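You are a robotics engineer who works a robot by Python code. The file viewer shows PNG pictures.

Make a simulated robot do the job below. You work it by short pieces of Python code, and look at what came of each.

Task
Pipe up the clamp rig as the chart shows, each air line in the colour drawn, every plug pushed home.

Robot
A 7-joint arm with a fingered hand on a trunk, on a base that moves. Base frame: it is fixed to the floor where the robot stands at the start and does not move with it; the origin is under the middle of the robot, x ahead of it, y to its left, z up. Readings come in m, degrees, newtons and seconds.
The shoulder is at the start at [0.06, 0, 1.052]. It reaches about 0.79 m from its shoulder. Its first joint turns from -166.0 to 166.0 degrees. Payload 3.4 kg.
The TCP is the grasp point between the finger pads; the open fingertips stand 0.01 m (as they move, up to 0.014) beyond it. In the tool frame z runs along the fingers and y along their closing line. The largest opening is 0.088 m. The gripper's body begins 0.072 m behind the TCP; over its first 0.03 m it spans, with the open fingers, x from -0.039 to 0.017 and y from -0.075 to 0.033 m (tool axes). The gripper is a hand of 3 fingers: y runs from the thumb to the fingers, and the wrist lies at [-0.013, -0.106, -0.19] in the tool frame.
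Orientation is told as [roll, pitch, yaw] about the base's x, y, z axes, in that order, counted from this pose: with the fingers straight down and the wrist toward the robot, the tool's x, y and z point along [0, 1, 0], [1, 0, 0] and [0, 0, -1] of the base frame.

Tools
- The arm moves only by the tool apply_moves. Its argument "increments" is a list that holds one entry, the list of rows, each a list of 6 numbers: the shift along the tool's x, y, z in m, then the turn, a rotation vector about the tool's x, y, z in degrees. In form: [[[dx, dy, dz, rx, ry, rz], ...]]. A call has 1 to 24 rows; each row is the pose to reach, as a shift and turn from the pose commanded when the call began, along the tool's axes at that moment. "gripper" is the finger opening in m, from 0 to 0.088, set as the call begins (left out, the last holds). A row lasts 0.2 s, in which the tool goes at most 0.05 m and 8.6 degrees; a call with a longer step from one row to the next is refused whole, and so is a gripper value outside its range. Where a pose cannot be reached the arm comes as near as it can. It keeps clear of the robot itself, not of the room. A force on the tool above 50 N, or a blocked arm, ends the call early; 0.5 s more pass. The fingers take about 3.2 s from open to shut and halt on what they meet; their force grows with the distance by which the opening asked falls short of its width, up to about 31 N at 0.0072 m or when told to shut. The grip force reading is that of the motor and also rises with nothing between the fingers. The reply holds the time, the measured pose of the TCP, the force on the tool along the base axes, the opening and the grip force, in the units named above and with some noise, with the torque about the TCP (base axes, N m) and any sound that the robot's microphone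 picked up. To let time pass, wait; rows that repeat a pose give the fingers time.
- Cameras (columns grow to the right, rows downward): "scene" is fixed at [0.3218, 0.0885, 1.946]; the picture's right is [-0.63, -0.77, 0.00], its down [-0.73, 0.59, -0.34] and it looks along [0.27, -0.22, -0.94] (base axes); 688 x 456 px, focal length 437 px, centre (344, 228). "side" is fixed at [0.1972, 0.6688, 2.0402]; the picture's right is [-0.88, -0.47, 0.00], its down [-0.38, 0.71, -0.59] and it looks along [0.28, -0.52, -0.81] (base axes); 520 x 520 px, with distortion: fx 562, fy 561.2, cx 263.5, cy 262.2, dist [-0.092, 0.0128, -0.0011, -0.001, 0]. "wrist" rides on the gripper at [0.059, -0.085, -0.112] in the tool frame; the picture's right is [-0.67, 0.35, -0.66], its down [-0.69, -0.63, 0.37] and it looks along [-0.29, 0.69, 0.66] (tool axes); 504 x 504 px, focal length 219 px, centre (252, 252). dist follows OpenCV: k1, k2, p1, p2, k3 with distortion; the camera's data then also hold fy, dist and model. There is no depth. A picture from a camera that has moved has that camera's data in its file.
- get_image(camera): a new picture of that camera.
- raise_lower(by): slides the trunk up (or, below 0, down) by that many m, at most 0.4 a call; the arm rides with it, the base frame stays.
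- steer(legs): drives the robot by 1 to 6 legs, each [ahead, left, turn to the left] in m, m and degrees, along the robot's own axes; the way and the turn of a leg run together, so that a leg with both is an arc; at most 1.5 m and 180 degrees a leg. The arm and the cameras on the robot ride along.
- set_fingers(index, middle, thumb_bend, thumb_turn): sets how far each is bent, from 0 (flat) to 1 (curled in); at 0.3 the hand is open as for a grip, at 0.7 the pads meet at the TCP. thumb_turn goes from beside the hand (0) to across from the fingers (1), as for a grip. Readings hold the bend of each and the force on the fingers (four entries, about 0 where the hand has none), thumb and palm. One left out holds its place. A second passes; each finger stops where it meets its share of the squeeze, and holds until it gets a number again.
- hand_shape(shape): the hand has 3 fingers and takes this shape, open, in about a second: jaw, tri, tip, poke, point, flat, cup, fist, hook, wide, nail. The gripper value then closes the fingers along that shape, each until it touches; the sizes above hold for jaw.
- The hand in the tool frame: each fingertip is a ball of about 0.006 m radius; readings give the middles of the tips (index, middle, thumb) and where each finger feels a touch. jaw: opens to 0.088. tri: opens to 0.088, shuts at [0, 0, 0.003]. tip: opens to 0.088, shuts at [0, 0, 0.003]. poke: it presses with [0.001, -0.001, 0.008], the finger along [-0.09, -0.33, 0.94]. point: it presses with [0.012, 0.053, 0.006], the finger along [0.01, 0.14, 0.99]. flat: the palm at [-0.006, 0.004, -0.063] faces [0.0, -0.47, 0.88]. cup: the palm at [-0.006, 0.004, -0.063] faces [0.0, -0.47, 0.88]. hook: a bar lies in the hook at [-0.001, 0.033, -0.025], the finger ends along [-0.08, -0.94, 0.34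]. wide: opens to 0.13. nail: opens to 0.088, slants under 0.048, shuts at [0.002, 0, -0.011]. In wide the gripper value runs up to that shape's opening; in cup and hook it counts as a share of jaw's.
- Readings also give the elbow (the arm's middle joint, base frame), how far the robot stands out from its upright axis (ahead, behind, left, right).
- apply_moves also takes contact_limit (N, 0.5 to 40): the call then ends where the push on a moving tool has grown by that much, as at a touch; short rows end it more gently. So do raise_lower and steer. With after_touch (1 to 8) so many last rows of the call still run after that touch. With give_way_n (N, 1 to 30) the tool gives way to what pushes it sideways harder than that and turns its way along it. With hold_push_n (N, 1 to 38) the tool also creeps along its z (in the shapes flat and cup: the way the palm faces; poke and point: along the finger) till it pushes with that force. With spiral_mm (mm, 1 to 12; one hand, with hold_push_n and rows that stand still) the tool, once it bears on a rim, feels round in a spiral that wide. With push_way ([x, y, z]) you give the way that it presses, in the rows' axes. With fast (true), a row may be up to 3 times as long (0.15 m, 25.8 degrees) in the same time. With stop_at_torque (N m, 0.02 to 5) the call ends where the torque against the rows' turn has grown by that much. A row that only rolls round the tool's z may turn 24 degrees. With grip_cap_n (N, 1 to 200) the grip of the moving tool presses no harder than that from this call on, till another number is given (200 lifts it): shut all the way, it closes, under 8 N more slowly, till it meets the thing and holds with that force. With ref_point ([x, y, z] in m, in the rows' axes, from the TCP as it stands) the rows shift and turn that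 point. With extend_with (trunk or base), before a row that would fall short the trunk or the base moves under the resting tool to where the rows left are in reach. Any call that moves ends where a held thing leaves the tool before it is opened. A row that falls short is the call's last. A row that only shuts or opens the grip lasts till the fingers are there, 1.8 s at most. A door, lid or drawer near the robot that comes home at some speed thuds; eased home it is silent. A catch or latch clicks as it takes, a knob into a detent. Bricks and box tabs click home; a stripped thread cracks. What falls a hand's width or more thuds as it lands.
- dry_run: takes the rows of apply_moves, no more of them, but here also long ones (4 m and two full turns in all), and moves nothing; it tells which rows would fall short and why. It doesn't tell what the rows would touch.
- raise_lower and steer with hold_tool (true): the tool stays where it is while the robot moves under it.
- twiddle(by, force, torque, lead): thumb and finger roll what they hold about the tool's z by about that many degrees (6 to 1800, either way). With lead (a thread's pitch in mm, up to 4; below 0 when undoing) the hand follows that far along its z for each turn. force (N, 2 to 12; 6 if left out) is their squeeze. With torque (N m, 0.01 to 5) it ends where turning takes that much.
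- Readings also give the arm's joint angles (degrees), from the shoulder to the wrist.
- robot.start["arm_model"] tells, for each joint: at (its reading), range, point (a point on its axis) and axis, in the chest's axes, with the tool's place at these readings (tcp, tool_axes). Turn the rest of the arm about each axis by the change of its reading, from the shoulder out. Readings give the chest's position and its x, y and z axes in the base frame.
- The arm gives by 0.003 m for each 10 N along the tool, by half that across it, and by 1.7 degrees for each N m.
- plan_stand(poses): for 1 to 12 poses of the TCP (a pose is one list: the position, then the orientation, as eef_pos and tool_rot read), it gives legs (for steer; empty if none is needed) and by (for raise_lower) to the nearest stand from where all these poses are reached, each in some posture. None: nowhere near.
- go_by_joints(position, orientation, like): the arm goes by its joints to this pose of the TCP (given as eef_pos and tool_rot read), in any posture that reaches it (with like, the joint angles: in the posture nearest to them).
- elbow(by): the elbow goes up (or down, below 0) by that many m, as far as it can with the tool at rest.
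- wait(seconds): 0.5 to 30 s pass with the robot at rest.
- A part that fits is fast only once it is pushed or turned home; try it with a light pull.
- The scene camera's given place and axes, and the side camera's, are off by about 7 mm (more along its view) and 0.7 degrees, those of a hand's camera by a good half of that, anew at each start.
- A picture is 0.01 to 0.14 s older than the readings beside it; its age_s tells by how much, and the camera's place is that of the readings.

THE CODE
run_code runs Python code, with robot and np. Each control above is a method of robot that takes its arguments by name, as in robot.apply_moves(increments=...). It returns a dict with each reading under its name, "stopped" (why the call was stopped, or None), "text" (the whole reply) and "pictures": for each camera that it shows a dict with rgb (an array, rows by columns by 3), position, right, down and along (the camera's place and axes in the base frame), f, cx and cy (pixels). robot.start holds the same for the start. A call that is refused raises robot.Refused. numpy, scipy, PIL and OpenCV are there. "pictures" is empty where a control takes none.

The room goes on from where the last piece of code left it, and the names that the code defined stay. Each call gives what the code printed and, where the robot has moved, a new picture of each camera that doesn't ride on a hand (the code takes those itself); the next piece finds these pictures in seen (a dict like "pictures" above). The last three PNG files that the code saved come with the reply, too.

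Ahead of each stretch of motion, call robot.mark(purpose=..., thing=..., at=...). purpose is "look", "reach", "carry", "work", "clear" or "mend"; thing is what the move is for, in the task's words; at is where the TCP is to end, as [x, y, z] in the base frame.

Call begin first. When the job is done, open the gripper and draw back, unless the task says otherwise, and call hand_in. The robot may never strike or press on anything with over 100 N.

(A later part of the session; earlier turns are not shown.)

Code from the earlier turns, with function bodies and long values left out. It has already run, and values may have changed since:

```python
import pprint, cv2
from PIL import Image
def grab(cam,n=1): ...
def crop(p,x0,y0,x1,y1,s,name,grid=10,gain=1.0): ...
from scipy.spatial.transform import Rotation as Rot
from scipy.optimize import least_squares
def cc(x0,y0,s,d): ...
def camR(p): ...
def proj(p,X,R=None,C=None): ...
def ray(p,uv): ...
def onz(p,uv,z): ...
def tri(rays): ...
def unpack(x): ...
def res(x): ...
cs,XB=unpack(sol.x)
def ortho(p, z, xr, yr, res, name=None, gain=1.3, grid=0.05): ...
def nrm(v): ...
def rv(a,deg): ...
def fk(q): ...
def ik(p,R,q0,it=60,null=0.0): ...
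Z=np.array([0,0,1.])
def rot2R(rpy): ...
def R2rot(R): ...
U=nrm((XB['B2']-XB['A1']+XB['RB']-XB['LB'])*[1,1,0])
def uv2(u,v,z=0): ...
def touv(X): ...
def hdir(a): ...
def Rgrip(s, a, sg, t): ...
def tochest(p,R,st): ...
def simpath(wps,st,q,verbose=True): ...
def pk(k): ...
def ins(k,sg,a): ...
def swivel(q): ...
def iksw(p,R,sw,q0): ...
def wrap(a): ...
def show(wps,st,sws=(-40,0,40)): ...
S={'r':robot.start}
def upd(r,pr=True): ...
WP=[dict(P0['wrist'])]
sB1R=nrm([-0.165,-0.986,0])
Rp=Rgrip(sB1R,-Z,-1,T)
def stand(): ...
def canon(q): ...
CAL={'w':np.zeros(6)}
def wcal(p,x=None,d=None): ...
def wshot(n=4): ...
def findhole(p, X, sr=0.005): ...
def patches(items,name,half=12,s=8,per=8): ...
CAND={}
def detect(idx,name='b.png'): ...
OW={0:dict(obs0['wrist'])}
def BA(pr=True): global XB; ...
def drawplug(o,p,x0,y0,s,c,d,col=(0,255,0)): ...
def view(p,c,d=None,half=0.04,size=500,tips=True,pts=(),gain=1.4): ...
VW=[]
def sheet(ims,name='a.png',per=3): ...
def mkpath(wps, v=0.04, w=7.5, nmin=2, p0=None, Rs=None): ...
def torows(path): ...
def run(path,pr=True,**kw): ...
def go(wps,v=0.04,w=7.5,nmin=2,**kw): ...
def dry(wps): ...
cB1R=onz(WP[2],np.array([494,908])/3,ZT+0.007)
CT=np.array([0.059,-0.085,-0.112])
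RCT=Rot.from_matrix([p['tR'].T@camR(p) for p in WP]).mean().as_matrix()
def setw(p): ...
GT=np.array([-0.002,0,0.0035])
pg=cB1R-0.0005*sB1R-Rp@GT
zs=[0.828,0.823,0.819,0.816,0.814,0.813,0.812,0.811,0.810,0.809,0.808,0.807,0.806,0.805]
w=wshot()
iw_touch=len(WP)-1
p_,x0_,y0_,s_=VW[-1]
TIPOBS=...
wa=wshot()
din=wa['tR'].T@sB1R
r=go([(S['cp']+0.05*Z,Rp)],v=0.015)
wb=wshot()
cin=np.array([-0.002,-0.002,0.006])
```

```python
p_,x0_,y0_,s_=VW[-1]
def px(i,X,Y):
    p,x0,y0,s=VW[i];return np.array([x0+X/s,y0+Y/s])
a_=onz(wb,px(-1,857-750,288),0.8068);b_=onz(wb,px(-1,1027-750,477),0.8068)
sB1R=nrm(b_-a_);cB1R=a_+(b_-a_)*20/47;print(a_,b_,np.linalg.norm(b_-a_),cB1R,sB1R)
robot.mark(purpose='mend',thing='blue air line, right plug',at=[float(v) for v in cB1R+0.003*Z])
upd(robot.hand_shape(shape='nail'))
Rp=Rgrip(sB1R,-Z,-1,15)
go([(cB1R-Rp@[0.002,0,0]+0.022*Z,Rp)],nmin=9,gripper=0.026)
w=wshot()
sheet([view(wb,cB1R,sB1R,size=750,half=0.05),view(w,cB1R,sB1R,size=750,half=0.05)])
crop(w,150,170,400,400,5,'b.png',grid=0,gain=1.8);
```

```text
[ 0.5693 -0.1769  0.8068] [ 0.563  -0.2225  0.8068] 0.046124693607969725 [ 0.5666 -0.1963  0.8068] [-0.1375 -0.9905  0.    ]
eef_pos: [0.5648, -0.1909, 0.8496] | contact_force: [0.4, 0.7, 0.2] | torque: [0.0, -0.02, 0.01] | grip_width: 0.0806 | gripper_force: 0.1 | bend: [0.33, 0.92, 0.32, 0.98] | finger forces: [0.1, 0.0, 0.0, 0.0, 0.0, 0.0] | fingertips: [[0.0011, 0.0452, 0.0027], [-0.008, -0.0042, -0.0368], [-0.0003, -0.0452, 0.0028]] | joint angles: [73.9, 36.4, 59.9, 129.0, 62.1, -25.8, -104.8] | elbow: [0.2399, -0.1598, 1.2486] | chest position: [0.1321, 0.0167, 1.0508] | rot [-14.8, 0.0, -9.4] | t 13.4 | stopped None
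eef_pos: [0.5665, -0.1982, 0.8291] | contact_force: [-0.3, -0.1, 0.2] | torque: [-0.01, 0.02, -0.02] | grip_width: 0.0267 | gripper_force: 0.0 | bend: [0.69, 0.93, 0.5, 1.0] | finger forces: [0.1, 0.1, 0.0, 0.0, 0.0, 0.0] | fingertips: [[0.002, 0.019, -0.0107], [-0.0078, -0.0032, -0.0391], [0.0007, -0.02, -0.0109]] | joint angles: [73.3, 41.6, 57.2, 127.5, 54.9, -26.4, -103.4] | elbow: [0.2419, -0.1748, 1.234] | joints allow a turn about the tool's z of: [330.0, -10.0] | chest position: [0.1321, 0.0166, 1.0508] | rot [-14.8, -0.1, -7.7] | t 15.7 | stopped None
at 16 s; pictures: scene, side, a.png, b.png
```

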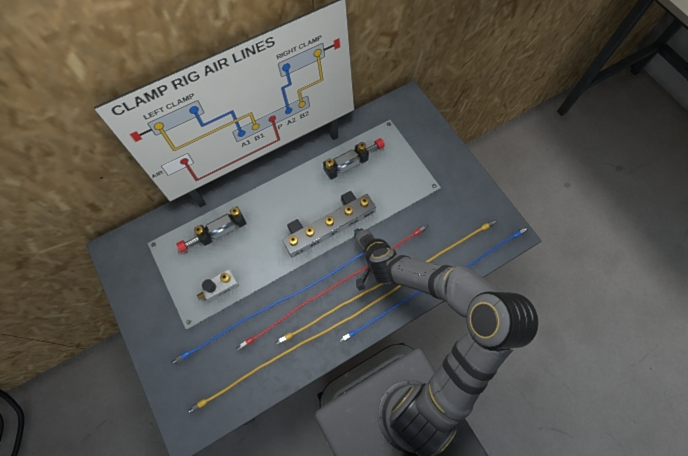

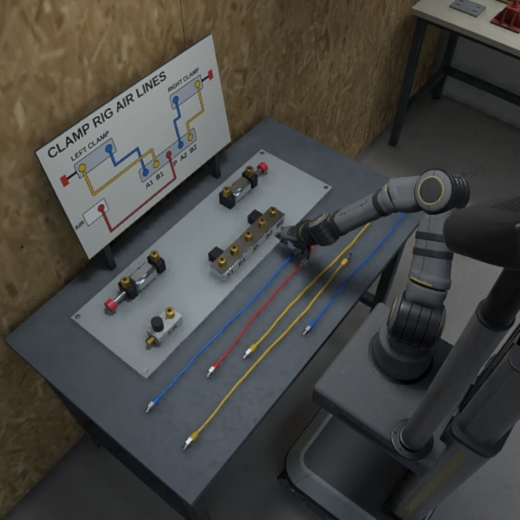

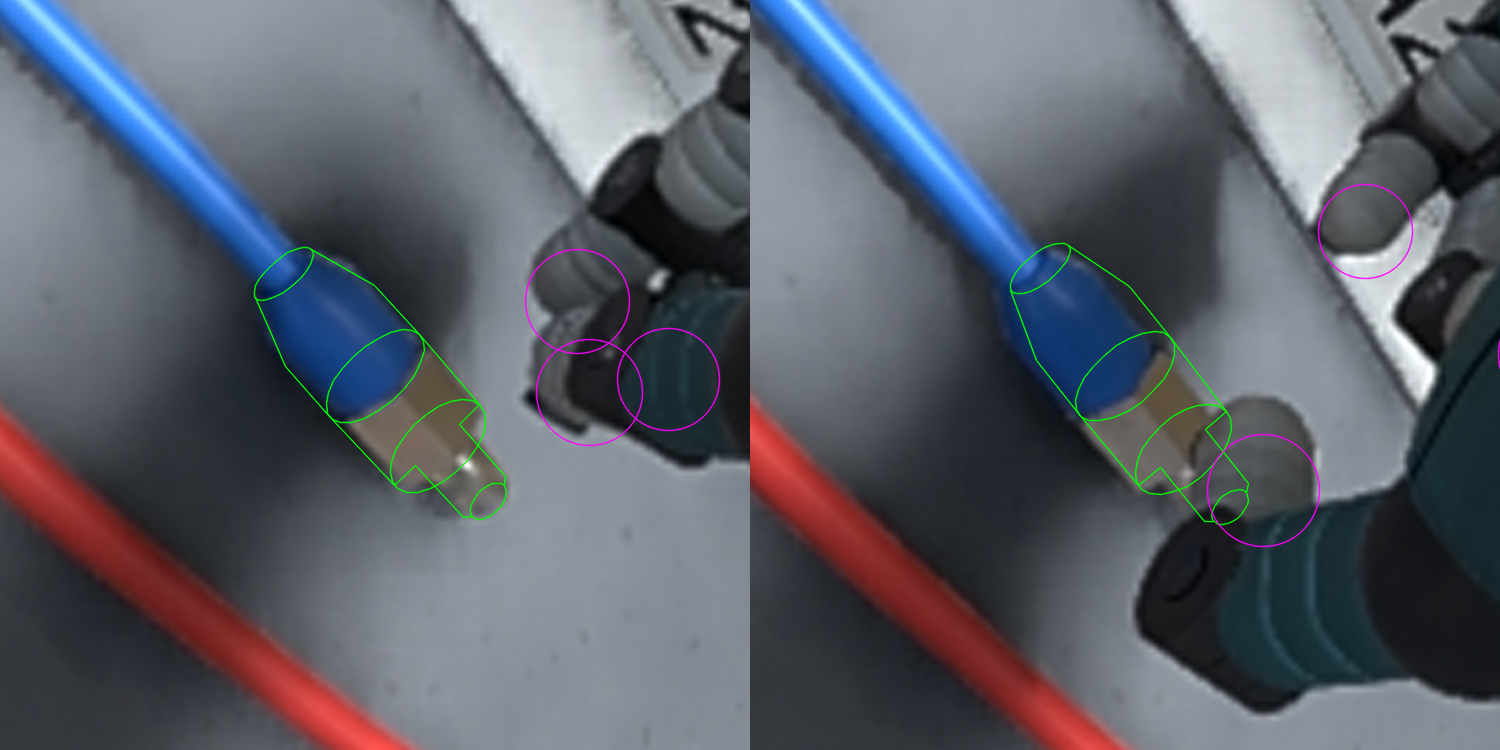

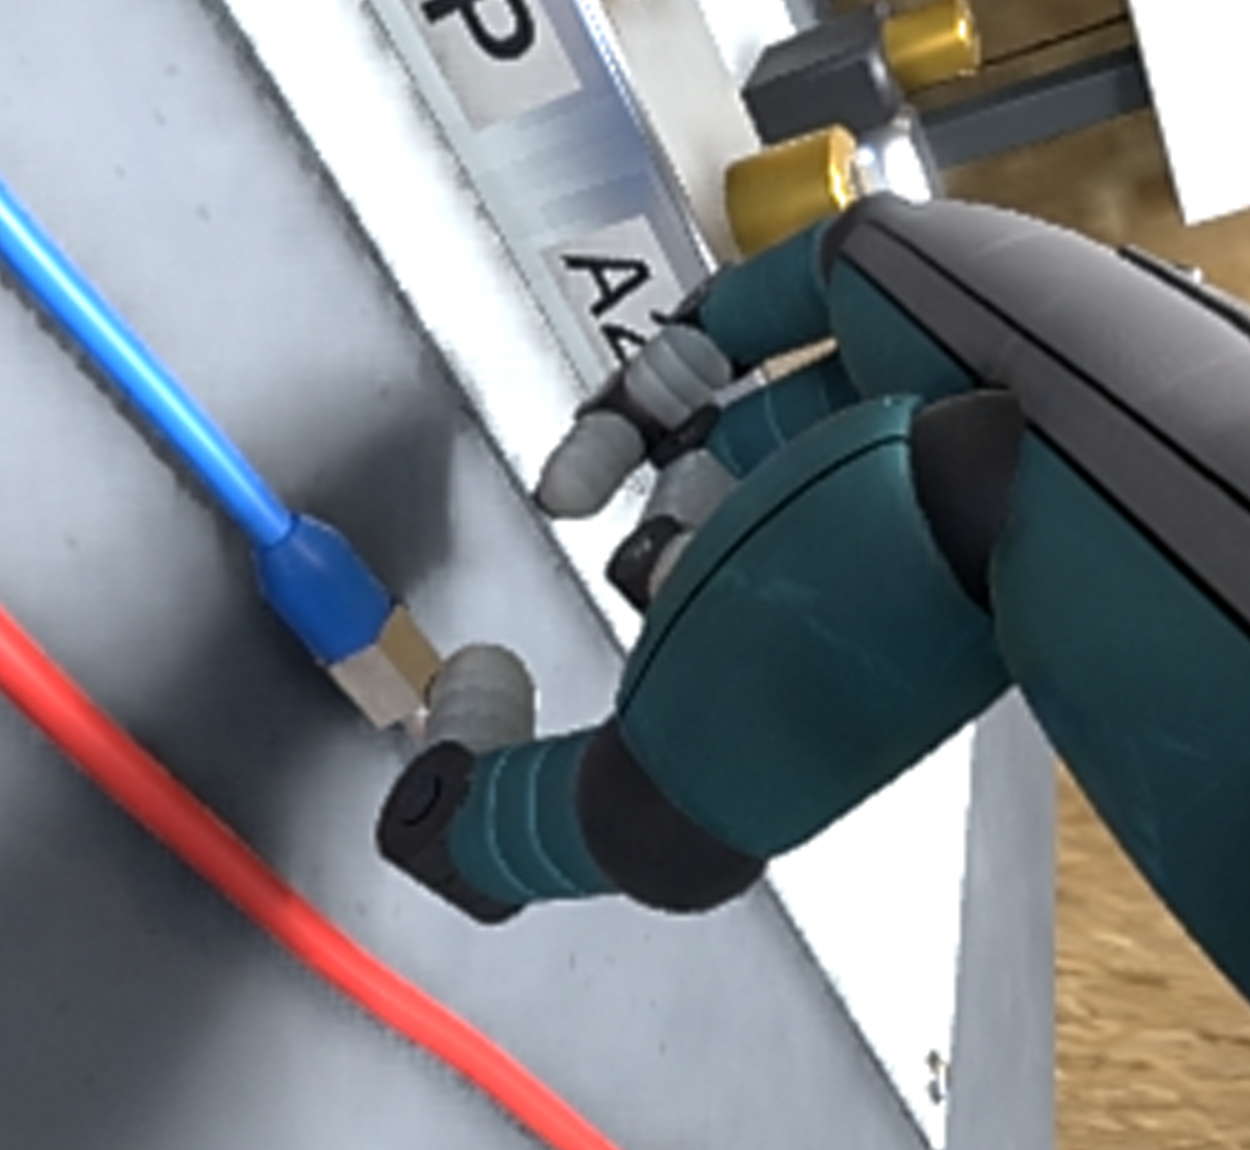

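```python
i=len(WP)-1
TIPOBS+=[(i,w['tips'][0],px(-1,1365-750,209),1.0),(i,w['tips'][2],px(-1,1259-750,454),1.0)]
ZOBS=[('cNL',2,0.804,0.001)]
def findhole(p,X,sr=0.005):
    g=p['f32'][...,:2].mean(2).astype(np.float32)
    a=np.linspace(0,2*np.pi,16,endpoint=False);cir=np.stack([np.cos(a),np.sin(a),0*a],1)
    inn=np.vstack([cir*r for r in (0.001,0.0025,0.0035)]);out=np.vstack([cir*r for r in (0.0053,0.0065)])
    c=proj(p,X);ui=proj(p,X+inn)-c;uo=proj(p,X+out)-c
    s=max(1.2,sr*p['f']/np.linalg.norm(X-p['C']))
    dx,dy=np.meshgrid(np.arange(-s,s,0.1),np.arange(-s,s,0.1))
    def m(uu): return np.mean([cv2.remap(g,(dx+c[0]+u[0]-.5).astype(np.float32),(dy+c[1]+u[1]-.5).astype(np.float32),cv2.INTER_CUBIC) for u in uu],0)
    sc=0.9*m(uo)-m(ui);i=np.unravel_index(sc.argmax(),sc.shape)
    return c+[dx[i],dy[i]]
print(len(WP));detect([3,4,7,8])
```

```text
9
at 16 s; pictures: b.png
```

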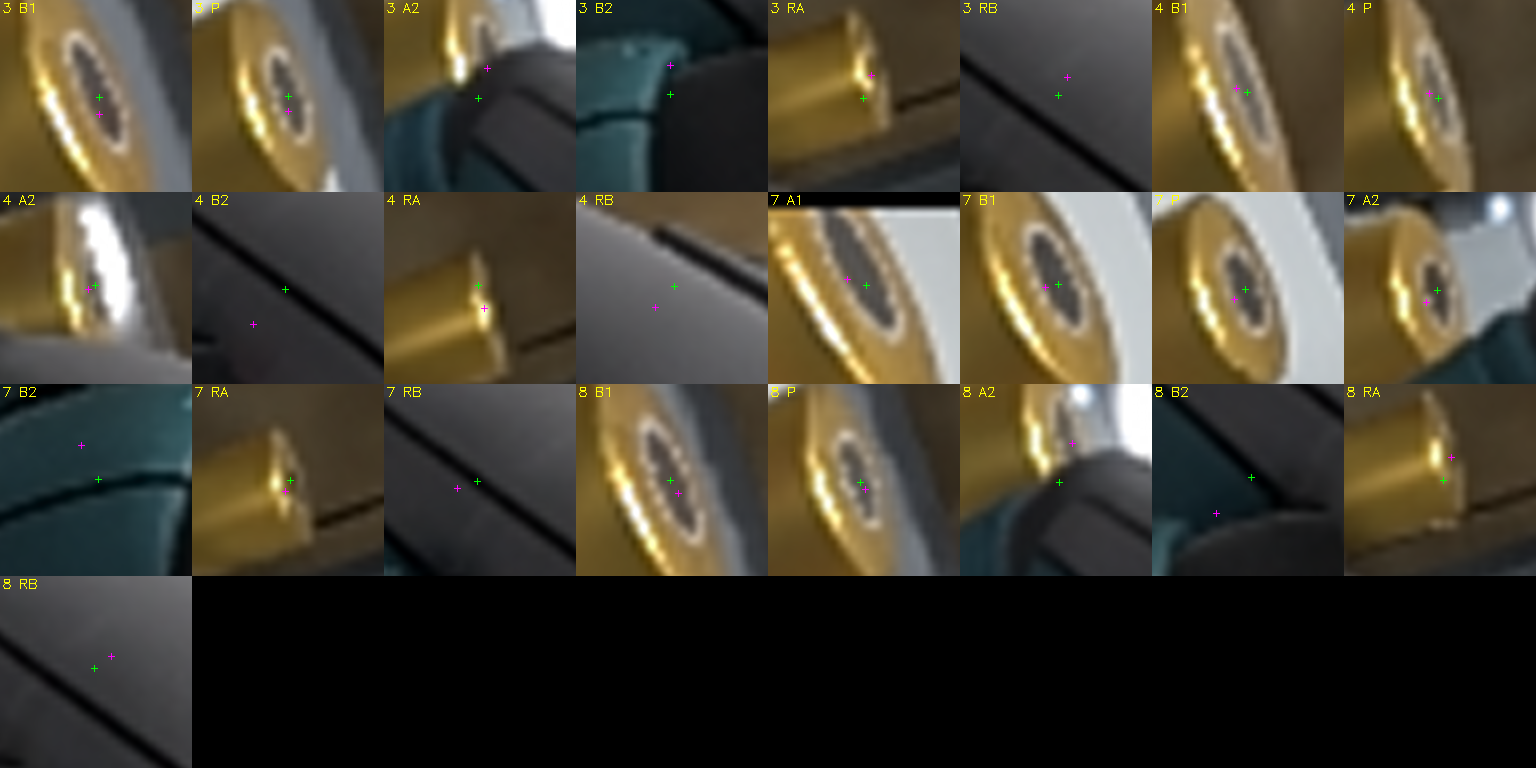

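```python
for i,ks in {3:['B1','P'],4:['B1','P'],7:['B1','P','A2'],8:['B1','P']}.items(): OW[i]={k:CAND[i][k] for k in ks}
for p in WP: print(p['tp']-p['tp0'],np.degrees(Rot.from_matrix(p['tR']@p['tR0'].T).as_rotvec()))
BA(False)
def wcal(p,x=None,d=None):
    x=CAL['w'] if x is None else x
    if d is not None: x=x+d
    tR=p.get('tR0',p['tR']);tp=p.get('tp0',p['tp'])
    R=tR@RCT;return R@Rot.from_rotvec(x[:3]).as_matrix(),tp+tR@CT+R@x[3:]
def setw(p):
    if 'tp0' in p: p['tp'],p['tR']=p['tp0'],p['tR0']
    p['R'],p['C']=wcal(p);return p
BA()
```

```text
[0.0008 0.     0.0008] [-0.0018 -0.0044 -0.1222]
[-0.0013 -0.0001  0.0025] [-0.022   0.156   0.1721]
[-0.     -0.0008  0.0001] [ 0.0446 -0.1428  0.0382]
[0.     0.0013 0.0024] [-0.021  -0.0167 -0.0495]
[-0.0009  0.0001  0.0011] [ 0.0899 -0.1394 -0.0042]
[-0.0015  0.0009  0.0007] [-0.1199 -0.0871 -0.0311]
[-0.0015  0.0009  0.0007] [-0.1199 -0.0871 -0.0311]
[ 0.0011 -0.0009  0.0021] [-0.0606 -0.0931  0.1139]
[-0.0008  0.0002  0.001 ] [ 0.0636  0.0123 -0.0797]
cost 53.2230742026638 dof 141 w [0.5745 0.1437 0.0665] [-0.0021  0.0024 -0.0038] sd [0.0005 0.0006 0.0018] A1 sd [0.0014 0.0014 0.001 ]
cost 47.587068053581476 dof 141 w [0.5896 0.0698 0.0134] [-0.0014  0.0029 -0.0048] sd [0.0005 0.0006 0.0018] A1 sd [0.0014 0.0014 0.001 ]
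A1 [ 0.6988 -0.0497  0.867 ]
B1 [ 0.6906 -0.0989  0.867 ]
P [ 0.6807 -0.158   0.867 ]
A2 [ 0.6708 -0.2171  0.8671]
B2 [ 0.6627 -0.2662  0.867 ]
AIR [0.7314 0.1451 0.8673]
LA [0.8621 0.0215 0.8717]
LB [0.88   0.1254 0.8716]
RA [ 0.8136 -0.2677  0.8716]
RB [ 0.7965 -0.3721  0.8717]
cNL [0.7025 0.3027 0.8039]
tNR [ 0.2768 -0.5828  0.799 ]
at 16 s; pictures: none, as the robot has not moved
```

```python
ZP=0.807
a1=onz(wb,np.array([x0_+(857-750)/s_,y0_+288/s_]),ZP);b1=onz(wb,np.array([x0_+(1027-750)/s_,y0_+477/s_]),ZP)
a2=onz(w,px(-1,1030-750,274),ZP)
print(a1,a2,b1)
sB1R=nrm(b1-a1);cB1R=(a1+a2)/2+0.0195*sB1R;print(cB1R,sB1R)
GN=np.array([0.0013,-0.0005,-0.0108])
Rp=Rgrip(sB1R,-Z,-1,15)
pg=cB1R-Rp@GN;print(pg,S['p'])
path=mkpath([(pg+0.016*Z,Rp),(pg+0.004*Z,Rp)],v=0.006)[:-1]+[(pg+z*Z,Rp) for z in (0.003,0.002,0.001,0,-0.001,-0.002,-0.003,-0.004)]
r=run(path,contact_limit=2.0)
print('tips',(S['R']@np.array(r['fingertips']).T).T+S['p'])
wa=wshot()
sheet([view(w,cB1R,sB1R,size=750,half=0.05),view(wa,cB1R,sB1R,size=750,half=0.05)])
```

```text
[ 0.564  -0.1766  0.807 ] [ 0.565  -0.1773  0.807 ] [ 0.5577 -0.2219  0.807 ]
[ 0.5618 -0.1963  0.807 ] [-0.1383 -0.9904  0.    ]
[ 0.5617 -0.2004  0.7969] [ 0.5665 -0.1982  0.8291]
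eef_pos: [0.562, -0.2008, 0.7978] | contact_force: [1.0, -0.9, 3.1] | torque: [0.01, 0.02, 0.0] | grip_width: 0.0262 | gripper_force: 0.1 | bend: [0.69, 0.93, 0.5, 1.0] | finger forces: [1.9, 0.0, 0.1, 0.1, 0.0, 0.1] | fingertips: [[0.0021, 0.0194, -0.0099], [-0.0078, -0.0032, -0.0391], [0.0004, -0.0193, -0.0121]] | touch: [[0.0048, 0.0156, -0.0038], -, -] | joint angles: [73.0, 49.9, 55.0, 126.8, 45.6, -30.9, -100.4] | elbow: [0.2505, -0.199, 1.2039] | joints allow a turn about the tool's z of: [330.0, -200.0] | chest position: [0.132, 0.0167, 1.0508] | stopped in row 12: the force on the tool changed by as much as was asked; the commanded pose now lies on the row's line, as far along as the tool got | rot [-14.8, -0.1, -7.7] | t 18.7 | stopped stopped in row 12: the force on the tool changed by as much as was asked; the commanded pose now lies on the row's line, as far along as the tool got
tips [[ 0.5818 -0.1989  0.8069]
 [ 0.5591 -0.1979  0.8376]
 [ 0.5433 -0.1948  0.8094]]
at 19 s; pictures: scene, side, a.png
```

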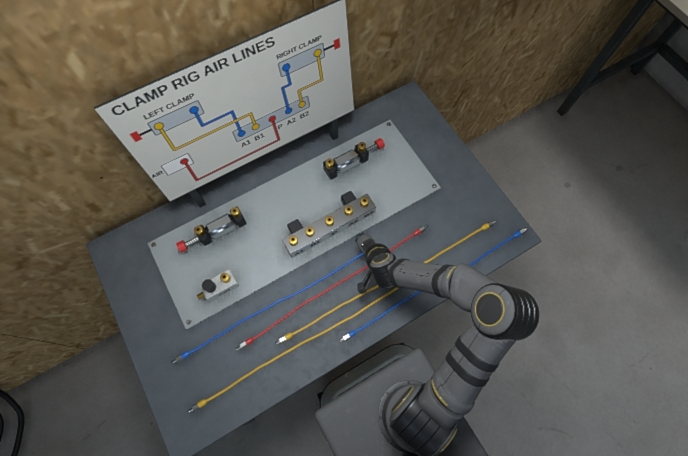

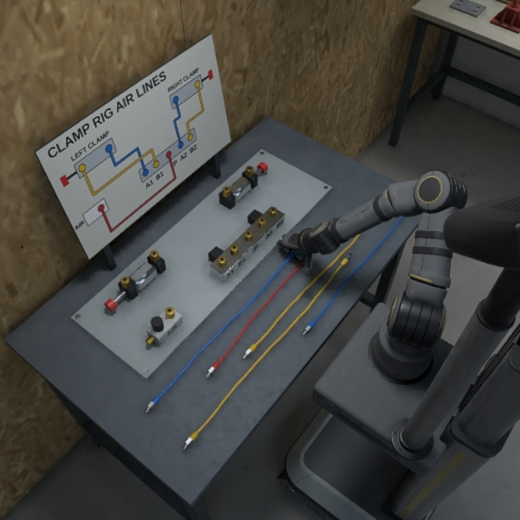

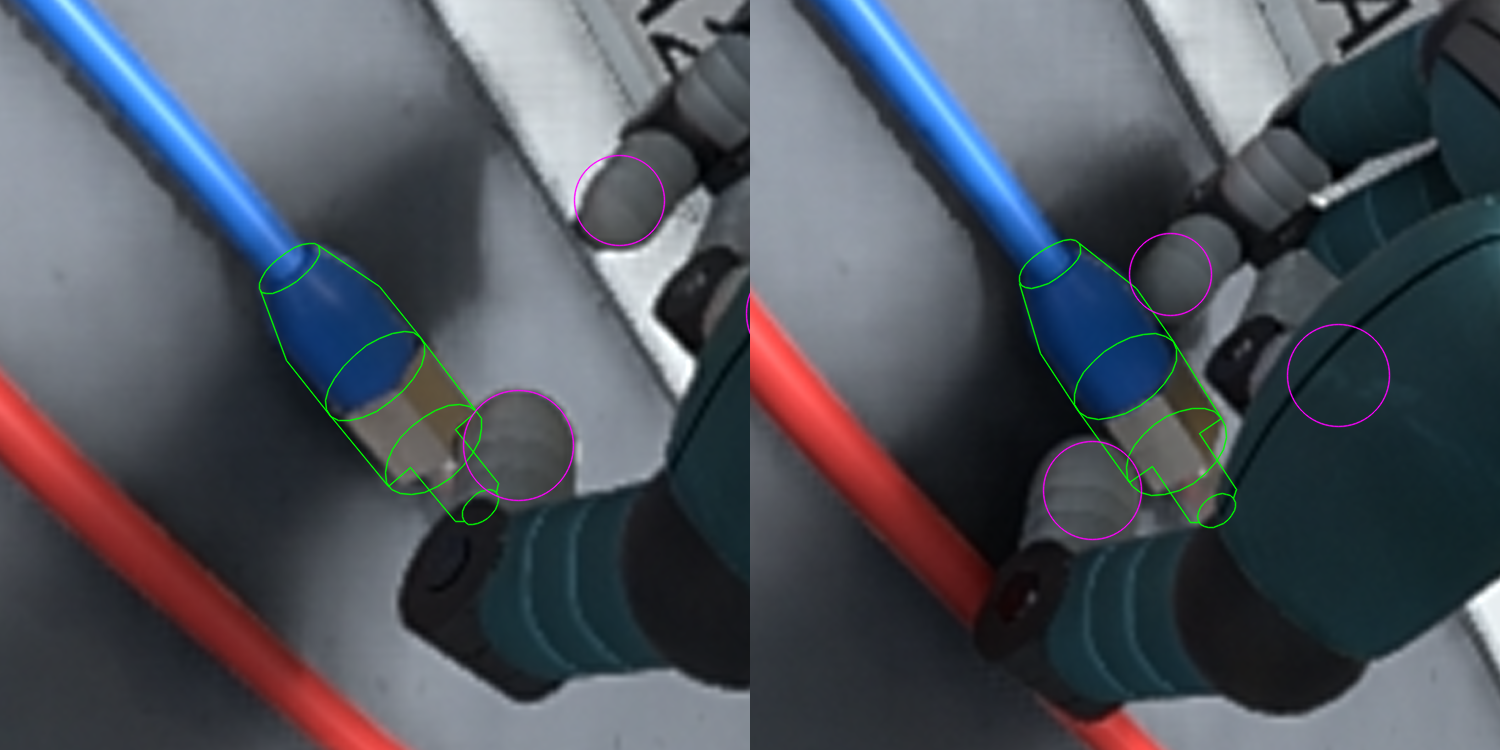

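```python
S['cp']=np.array([pg[0],pg[1],S['p'][2]]);S['cR']=Rp.copy()
def down(): return [float(v) for v in S['cR'].T@(-Z)]
r=run([(S['cp'],S['cR'])]*2,gripper=0.0,grip_cap_n=5,hold_push_n=3,push_way=down())
print('tips',(S['R']@np.array(r['fingertips']).T).T+S['p'])
wa=wshot()
sheet([view(wa,cB1R,sB1R,size=750,half=0.04,gain=1.8),view(wa,cB1R,None,size=750,half=0.04,tips=False,gain=1.8)])
```

```text
eef_pos: [0.5631, -0.1989, 0.7974] | contact_force: [-0.3, -0.7, 3.3] | mean force: [-0.4, 0.65, 3.37] | torque: [0.07, -0.01, 0.0] | grip_width: 0.0087 | gripper_force: 4.9 | bend: [0.74, 0.98, 0.5, 1.0] | finger forces: [7.1, 0.1, 0.0, 0.0, 5.2, 0.0] | fingertips: [[0.0033, 0.0089, -0.0101], [-0.0062, -0.0027, -0.0459], [0.0023, -0.0146, -0.011]] | touch: [[0.0043, 0.0049, -0.0091], -, [0.0016, -0.01, -0.0104]] | joint angles: [73.0, 50.0, 55.0, 126.8, 45.4, -31.1, -100.2] | elbow: [0.2474, -0.201, 1.2025] | joints allow a turn about the tool's z of: [330.0, -200.0] | chest position: [0.1319, 0.0167, 1.0508] | rot [-14.8, -0.1, -7.7] | t 21.4 | stopped None
tips [[ 0.5727 -0.1944  0.8063]
 [ 0.5611 -0.1928  0.8434]
 [ 0.5493 -0.192   0.8074]]
at 21 s; pictures: scene, side, a.png
```

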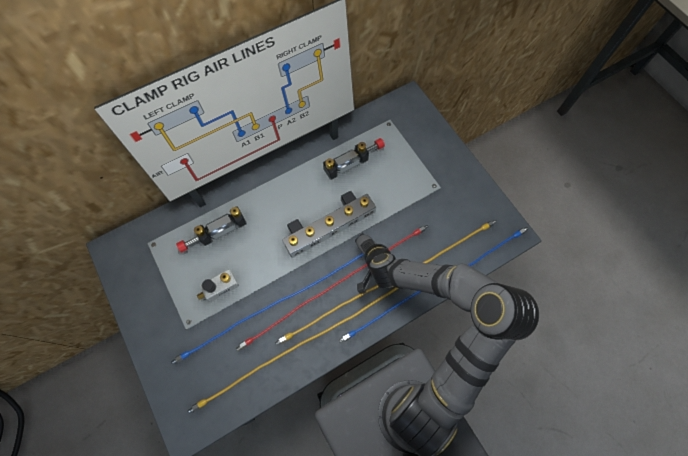

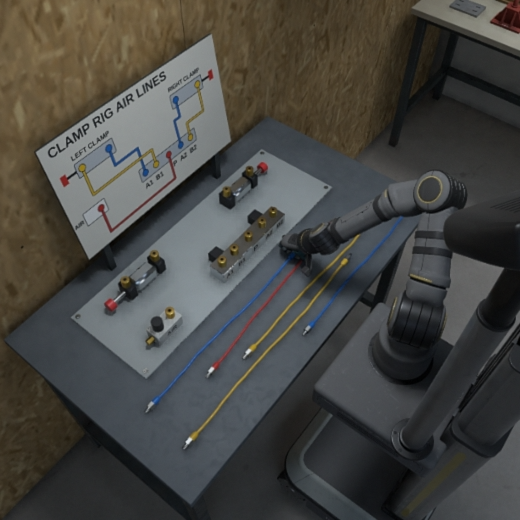

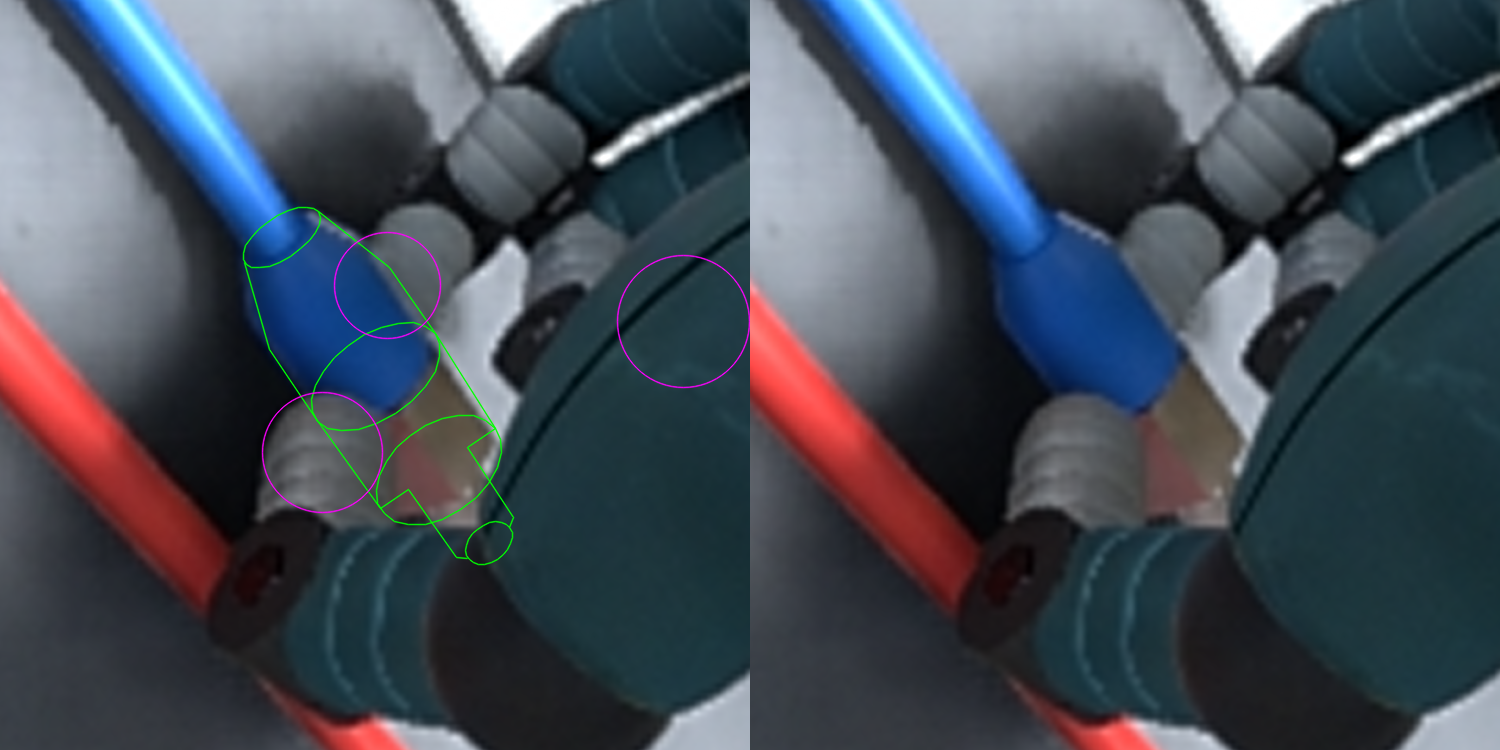

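```python
S['cR']=Rp.copy()
robot.mark(purpose='carry',thing='blue air line plug to port A1',at=[float(v) for v in XB['A1']+0.04*Z])
r=run([(S['cp']+z*Z,Rp) for z in (0.004,0.012,0.02,0.028,0.038,0.05,0.062,0.072,0.078)])
wb=wshot()
cin=wa['tR'].T@(cB1R-wa['tp']);din=wa['tR'].T@sB1R;print(cin,din)
sheet([view(x,x['tp']+x['tR']@cin,x['tR']@din,size=750,half=0.05) for x in (wa,wb)])
crop(wb,0,0,504,504,2,'b.png',grid=0,gain=1.2);
```

```text
eef_pos: [0.5615, -0.2007, 0.8737] | contact_force: [0.1, 0.0, -0.6] | torque: [-0.03, -0.01, -0.02] | grip_width: 0.0076 | gripper_force: 3.1 | bend: [0.74, 0.97, 0.5, 1.0] | finger forces: [3.5, 0.0, 0.0, 0.0, 3.3, 0.0] | fingertips: [[0.0027, 0.0099, -0.0101], [-0.0066, -0.0031, -0.0445], [0.0023, -0.0146, -0.011]] | touch: [[0.0028, 0.0047, -0.0114], -, [0.0023, -0.0088, -0.0101]] | joint angles: [74.6, 27.8, 58.2, 128.5, 71.5, -17.0, -111.8] | elbow: [0.2352, -0.1286, 1.2748] | joints allow a turn about the tool's z of: [350.0, 0.0] | chest position: [0.1321, 0.0169, 1.0509] | rot [-14.9, -0.1, -7.7] | t 23.6 | stopped None
[-0.0001 -0.0016 -0.0099] [-0.9668 -0.0044  0.2554]
at 24 s; pictures: scene, side, a.png, b.png
```

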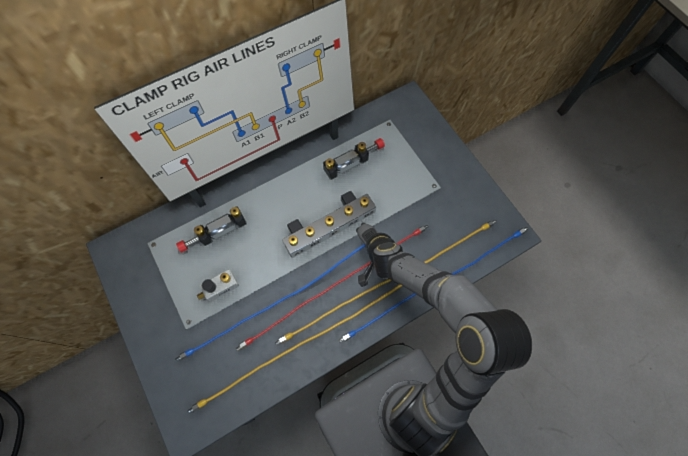

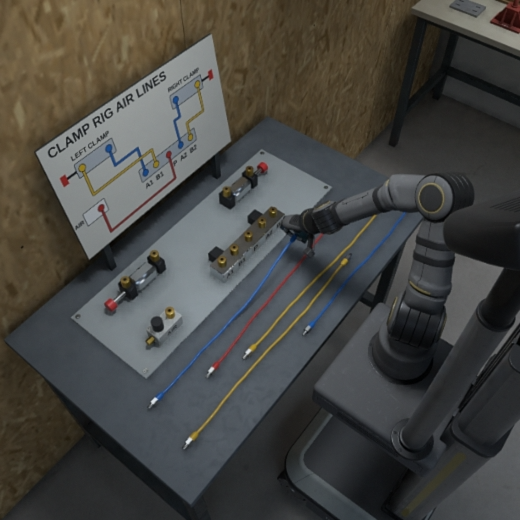

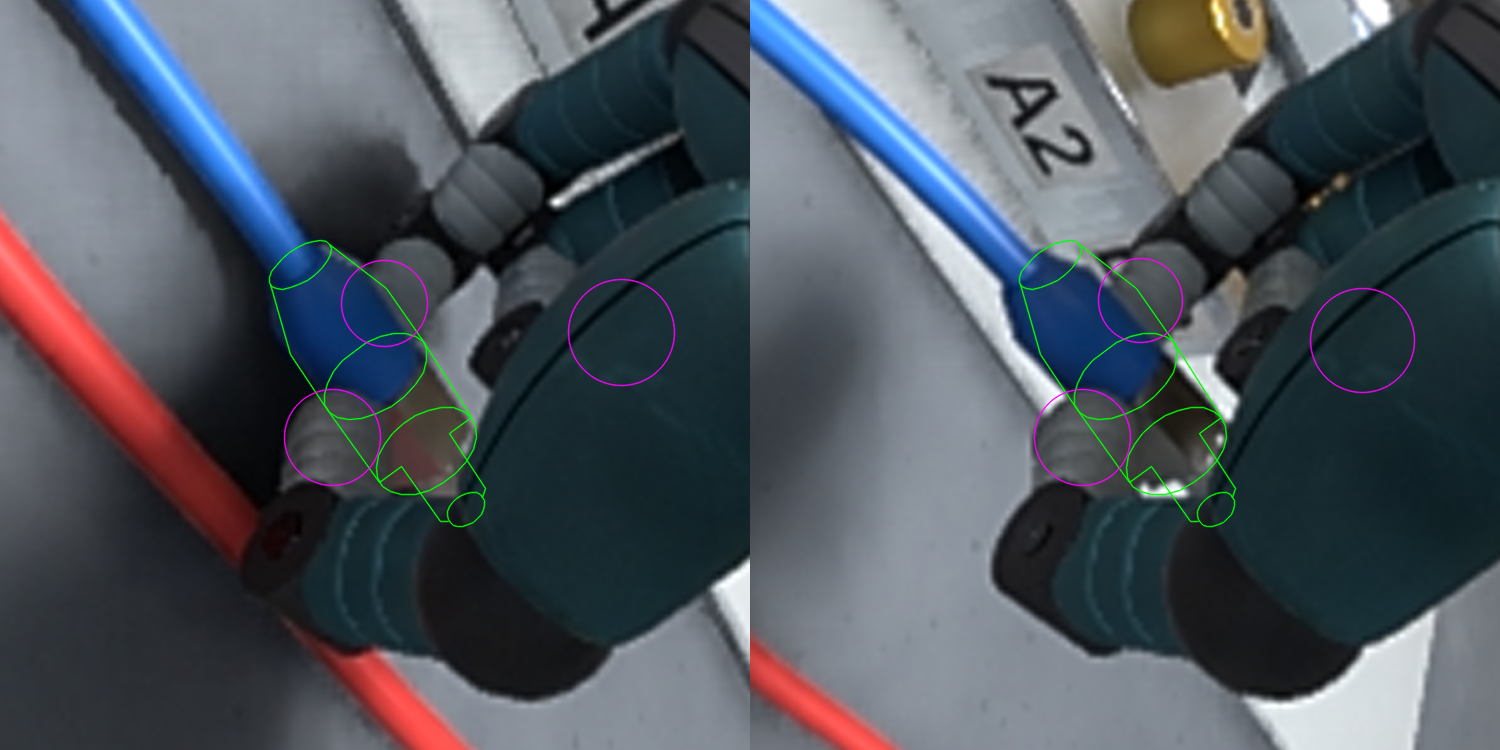

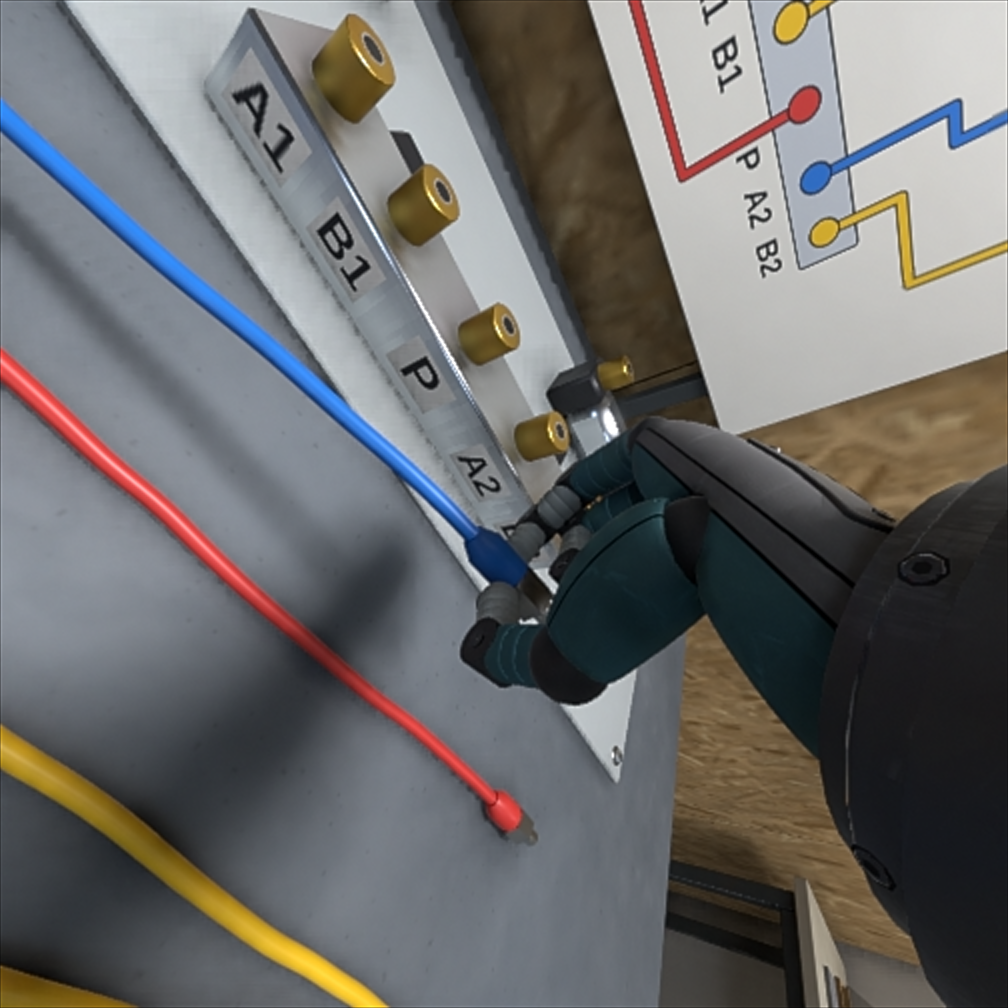

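```python
def colmap(im,col):
    R,G,B=im[...,0],im[...,1],im[...,2]
    if col=='b': return np.clip(((B-R)/(B+8)-0.25)/0.35,0,1)*np.clip(((B-G)/(B+8)-0.16)/0.14,0,1)
    if col=='r': return np.clip(((R-G)/(R+8)-0.2)/0.35,0,1)
    if col=='y': return np.clip(((R-B)/(R+8)-0.15)/0.45,0,1)*np.clip((G/(R+1)-0.5)/0.15,0,1)
SH=dict(r0=0.007,l1=0.013,l2=0.020,r2=0.0042,rh=0.004,rx=0.0076,lx=0.015)
TH=np.linspace(0,2*np.pi,28,endpoint=False)
def ring(c,d,r):
    a=nrm(np.cross(d,[0.31,0.52,0.8]));b=np.cross(d,a);return c+r*(np.outer(np.cos(TH),a)+np.outer(np.sin(TH),b))
def cover(p,pts,G):
    uv=proj(p,pts);h=uv[cv2.convexHull(uv.astype(np.float32),returnPoints=False)[:,0]]
    e=np.roll(h,-1,0)-h;n=np.stack([e[:,1],-e[:,0]],1);n/=np.linalg.norm(n,axis=1)[:,None]+1e-12
    if ((h.mean(0)-h)*n).sum()>0: n=-n
    sd=(G@n.T-(h*n).sum(1)).max(1)
    return 1/(1+np.exp(np.clip(sd/0.33,-30,30)))
def rend(p,c,d,dh,G,sh):
    e=c-d*sh['l2']
    sl=cover(p,np.vstack([ring(c,d,sh['r0']),ring(c-d*sh['l1'],d,sh['r0']),ring(e,d,sh['r2'])]),G)
    ho=cover(p,np.vstack([ring(e,dh,sh['rh']),ring(e-dh*0.04,dh,sh['rh'])]),G)
    m=np.maximum(sl,ho)
    if d@(p['C']-c)>0: m=m*(1-cover(p,np.vstack([ring(c,d,sh['rx']),ring(c+d*sh['lx'],d,sh['rx'])]),G))
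    return m
def prep(p,c,d,col,occl):
    uv=proj(p,c-d*0.01);k=p['f']/((c-p['C'])@p['R'][:,2]);h=int(0.04*k)+2
    H,W=p['f32'].shape[:2]
    xs,ys=np.meshgrid(np.arange(max(0,int(uv[0])-h),min(W,int(uv[0])+h)),np.arange(max(0,int(uv[1])-h),min(H,int(uv[1])+h)))
    G=np.stack([xs.ravel()+.5,ys.ravel()+.5],1);v=colmap(p['f32'][ys.ravel(),xs.ravel()],col)
    ok=cover(p,np.vstack([ring(c+d*0.005,d,0.0125),ring(c-d*0.028,d,0.0125)]),G)>0.5
    if occl and 'tips' in p:
        t=p['tp']+p['tR']@p['tips'][2];vd=nrm(t-p['C'])
        ok&=cover(p,np.vstack([ring(t,vd,0.0072),ring(t+p['tR']@[0,-0.015,-0.004],vd,0.0072)]),G)<0.5
    return G[ok],v[ok]
def fitplug(ps,c,d,col,prior,occl=True,shape=False,it=3):
    d=nrm(d);dh=d.copy();sh=dict(SH);keys=['r0','l1','l2','r2','rh'] if shape else []
    for _ in range(it):
        D=[prep(p,c,d,col,occl) for p in ps];a=nrm(np.cross(d,[0.31,0.52,0.8]));b=np.cross(d,a)
        def un(x):
            s2=dict(sh)
            for j,k in enumerate(keys): s2[k]=sh[k]+x[7+j]*0.001
            return c+x[:3]*0.001,nrm(d+0.03*(a*x[3]+b*x[4])),nrm(dh+0.03*(a*x[5]+b*x[6])),s2
        def f(x):
            c_,d_,h_,s2=un(x)
            return np.concatenate([(rend(p,c_,d_,h_,G,s2)-v)/0.35 for p,(G,v) in zip(ps,D)]+[np.array(prior(c_,d_),float),(h_-d_)/0.15])
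        s=least_squares(f,np.zeros(7+len(keys)),jac=lambda x:np.stack([(f(x+0.03*e)-f(x-0.03*e))/0.06 for e in np.eye(len(x))],1),max_nfev=12)
        c,d,dh,sh=un(s.x)
    if shape: print(sh)
    return c,d,s.cost
def flat(c,d): return [(c[2]-ZP)/0.0003,d[2]/0.02]
c_,d_,co=fitplug([WP[7],WP[8],WP[9]],cB1R,sB1R,'b',flat,shape=True);print(c_,d_,co)
for i in (2,3,4,7,8,9,10): print(i,fitplug([WP[i]],cB1R,sB1R,'b',flat))
cm=colmap(wb['f32'],'b');q=dict(f32=np.dstack([cm*255]*3));
Image.fromarray(np.hstack([crop(q,210,240,300,330,8,None),crop(wb,210,240,300,330,8,None,gain=2)])).save('a.png')
```

```text
{'r0': np.float64(0.007209083840078182), 'l1': np.float64(0.011582026057807395), 'l2': np.float64(0.021396441935626346), 'r2': np.float64(0.0033319364638281423), 'rh': np.float64(0.0033142085840160663), 'rx': 0.0076, 'lx': 0.015}
[ 0.561  -0.1949  0.8077] [-0.1507 -0.9884  0.0188] 177.7403469621652
2 (array([ 0.5618, -0.196 ,  0.8067]), array([-0.1908, -0.9814,  0.021 ]), np.float64(62.991581601191996))
3 (array([ 0.561 , -0.1954,  0.8065]), array([-0.1998, -0.9791,  0.0384]), np.float64(68.95258859522893))
4 (array([ 0.5615, -0.1956,  0.8073]), array([-0.203 , -0.9789,  0.0222]), np.float64(64.64037022268953))
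7 (array([ 0.5612, -0.196 ,  0.8065]), array([-0.1684, -0.9852,  0.032 ]), np.float64(73.44531899691134))
8 (array([ 0.5622, -0.196 ,  0.8062]), array([-0.1697, -0.9847,  0.0401]), np.float64(89.72180357497037))
9 (array([ 0.5611, -0.1963,  0.8074]), array([-0.1643, -0.9855,  0.0425]), np.float64(104.73758778654206))
10 (array([ 0.5605, -0.1956,  0.8072]), array([-0.1674, -0.9854,  0.0316]), np.float64(69.9566136345232))
at 24 s; pictures: a.png
```

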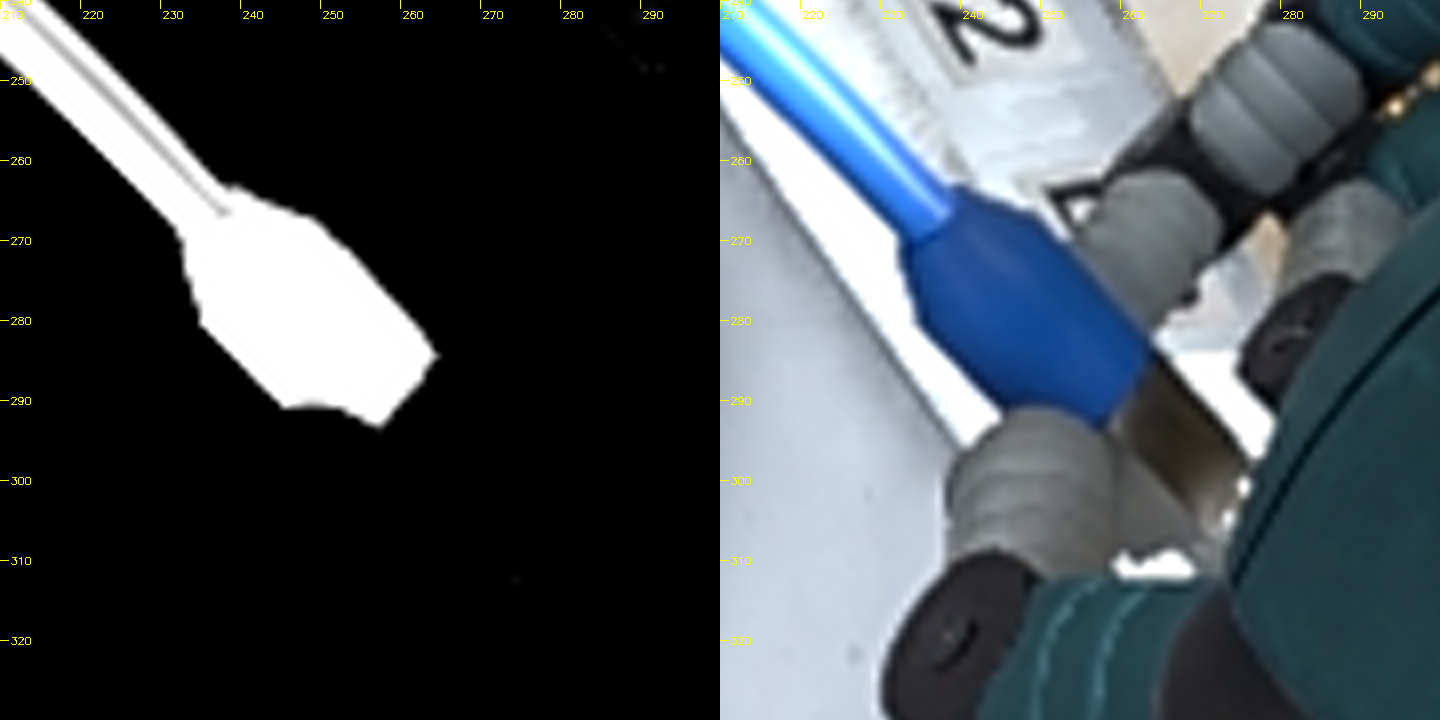

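```python
def flat(c,d): return [(c[2]-ZP)/0.0002,d[2]/0.005]
for i in (3,4,7,9,10): print(i,fitplug([WP[i]],cB1R,sB1R,'b',flat,shape=True))
```

```text
{'r0': np.float64(0.0070480238494013275), 'l1': np.float64(0.011981083282355535), 'l2': np.float64(0.01998932549161765), 'r2': np.float64(0.003910635664764663), 'rh': np.float64(0.0032522776535754356), 'rx': 0.0076, 'lx': 0.015}
3 (array([ 0.5608, -0.1945,  0.807 ]), array([-0.1689, -0.9856, -0.    ]), np.float64(13.846539682699635))
{'r0': np.float64(0.007207429351847049), 'l1': np.float64(0.013336008365697503), 'l2': np.float64(0.020698224755483705), 'r2': np.float64(0.004128371776168195), 'rh': np.float64(0.0035244716535811353), 'rx': 0.0076, 'lx': 0.015}
4 (array([ 0.5618, -0.1957,  0.807 ]), array([-0.1813, -0.9834, -0.0004]), np.float64(28.568129717517095))
{'r0': np.float64(0.007149891208586801), 'l1': np.float64(0.01127147495045496), 'l2': np.float64(0.021933299899686957), 'r2': np.float64(0.0030979705419600834), 'rh': np.float64(0.0032410638092470975), 'rx': 0.0076, 'lx': 0.015}
7 (array([ 0.5611, -0.1952,  0.807 ]), array([-0.1459, -0.9893, -0.0001]), np.float64(16.045974343897548))
{'r0': np.float64(0.0074216403154684), 'l1': np.float64(0.012022475566257277), 'l2': np.float64(0.022421576533110273), 'r2': np.float64(0.003332687774024844), 'rh': np.float64(0.003385697886772157), 'rx': 0.0076, 'lx': 0.015}
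9 (array([ 0.5616, -0.1961,  0.807 ]), array([-0.1177, -0.993 ,  0.0006]), np.float64(34.649526986464714))
{'r0': np.float64(0.007308161624579044), 'l1': np.float64(0.012091568201952941), 'l2': np.float64(0.02269569316003485), 'r2': np.float64(0.003280691727801167), 'rh': np.float64(0.0035091256909500577), 'rx': 0.0076, 'lx': 0.015}
10 (array([ 0.5605, -0.1953,  0.807 ]), array([-0.1542, -0.988 ,  0.0006]), np.float64(28.59125660246242))
at 24 s; pictures: none, as the robot has not moved
```

```python
SH.update(r0=0.0072,l1=0.0123,l2=0.0208,r2=0.0039,rh=0.0034)
PROF=[(0.028,0.003),(0.027,0.004),(0.015,0.004),(0.015,0.0078),(0.0,0.0076),(-0.0123,0.0072),(-0.0205,0.004)]
IH={}
def inhand(w,col,pr=True):
    t=w['tips'];mid=(t[0]+t[2])/2;ax=nrm(t[0]-t[2])
    def prior(c,d):
        ct=w['tR'].T@(c-w['tp']);dt=w['tR'].T@d;q=ct+dt*((mid-ct)@dt)-mid
        return [q@ax/0.0002,dt@ax/0.01]
    c,d,co=fitplug([w],w['tp']+w['tR']@IH['c'],w['tR']@IH['d'],col,prior)
    IH['c']=ct=w['tR'].T@(c-w['tp']);IH['d']=dt=w['tR'].T@d;q=ct+dt*((mid-ct)@dt)-mid
    if pr: print('in hand c',ct,'d',dt,'tilt %.1f'%np.degrees(np.arcsin(dt[2])),'pinch at %.4f'%((mid-ct)@dt),'axis off',q,'cost %.0f'%co,'| world d',d,'tip',c+0.028*d)
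    return c,d
IH.update(c=cin,d=din)
ca,da=inhand(wa,'b');cb,db=inhand(wb,'b')
r=go([(S['cp']+0.01*Z-0.02*U,Rp)],nmin=5,gripper=0.0,grip_cap_n=12)
wc=wshot();c,d=inhand(wc,'b')
sheet([view(wa,ca,da),view(wb,cb,db),view(wc,c,d)])
```

```text
in hand c [ 0.001  -0.0029 -0.0104] d [-0.9585  0.027   0.2837] tilt 16.5 pinch at -0.0018 axis off [-0.0001 -0.0001 -0.0003] cost 34 | world d [-0.1071 -0.9938 -0.0294] tip [ 0.5576 -0.2227  0.8063]
in hand c [-0.0009 -0.0014 -0.0078] d [-0.994  -0.0106  0.1086] tilt 6.2 pinch at -0.0037 axis off [0.0002 0.001  0.0023] cost 216 | world d [-0.1432 -0.9782  0.1506] tip [ 0.5562 -0.2268  0.8857]
eef_pos: [0.5647, -0.18, 0.8845] | contact_force: [0.0, 0.0, -1.8] | torque: [-0.02, 0.01, 0.05] | grip_width: 0.0078 | gripper_force: 5.7 | bend: [0.74, 1.0, 0.5, 1.0] | finger forces: [5.2, 0.0, 0.1, 0.1, 5.5, 0.0] | fingertips: [[0.0034, 0.0075, -0.0102], [-0.0065, -0.0028, -0.0482], [0.0016, -0.0139, -0.0118]] | touch: [[0.0031, 0.0043, -0.0106], -, [0.0025, -0.0106, -0.0112]] | joint angles: [73.1, 24.0, 59.9, 130.1, 75.8, -17.2, -111.3] | elbow: [0.2336, -0.1114, 1.2816] | joints allow a turn about the tool's z of: [350.0, 0.0] | chest position: [0.1321, 0.0169, 1.0509] | rot [-14.9, -0.1, -7.7] | t 25.2 | stopped None
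in hand c [-0.0008 -0.002  -0.0084] d [-0.9927  0.0601  0.1042] tilt 6.0 pinch at -0.0037 axis off [0.0003 0.0009 0.0022] cost 214 | world d [-0.0728 -0.9853  0.1547] tip [ 0.5608 -0.206   0.8972]
at 25 s; pictures: scene, side, a.png
```

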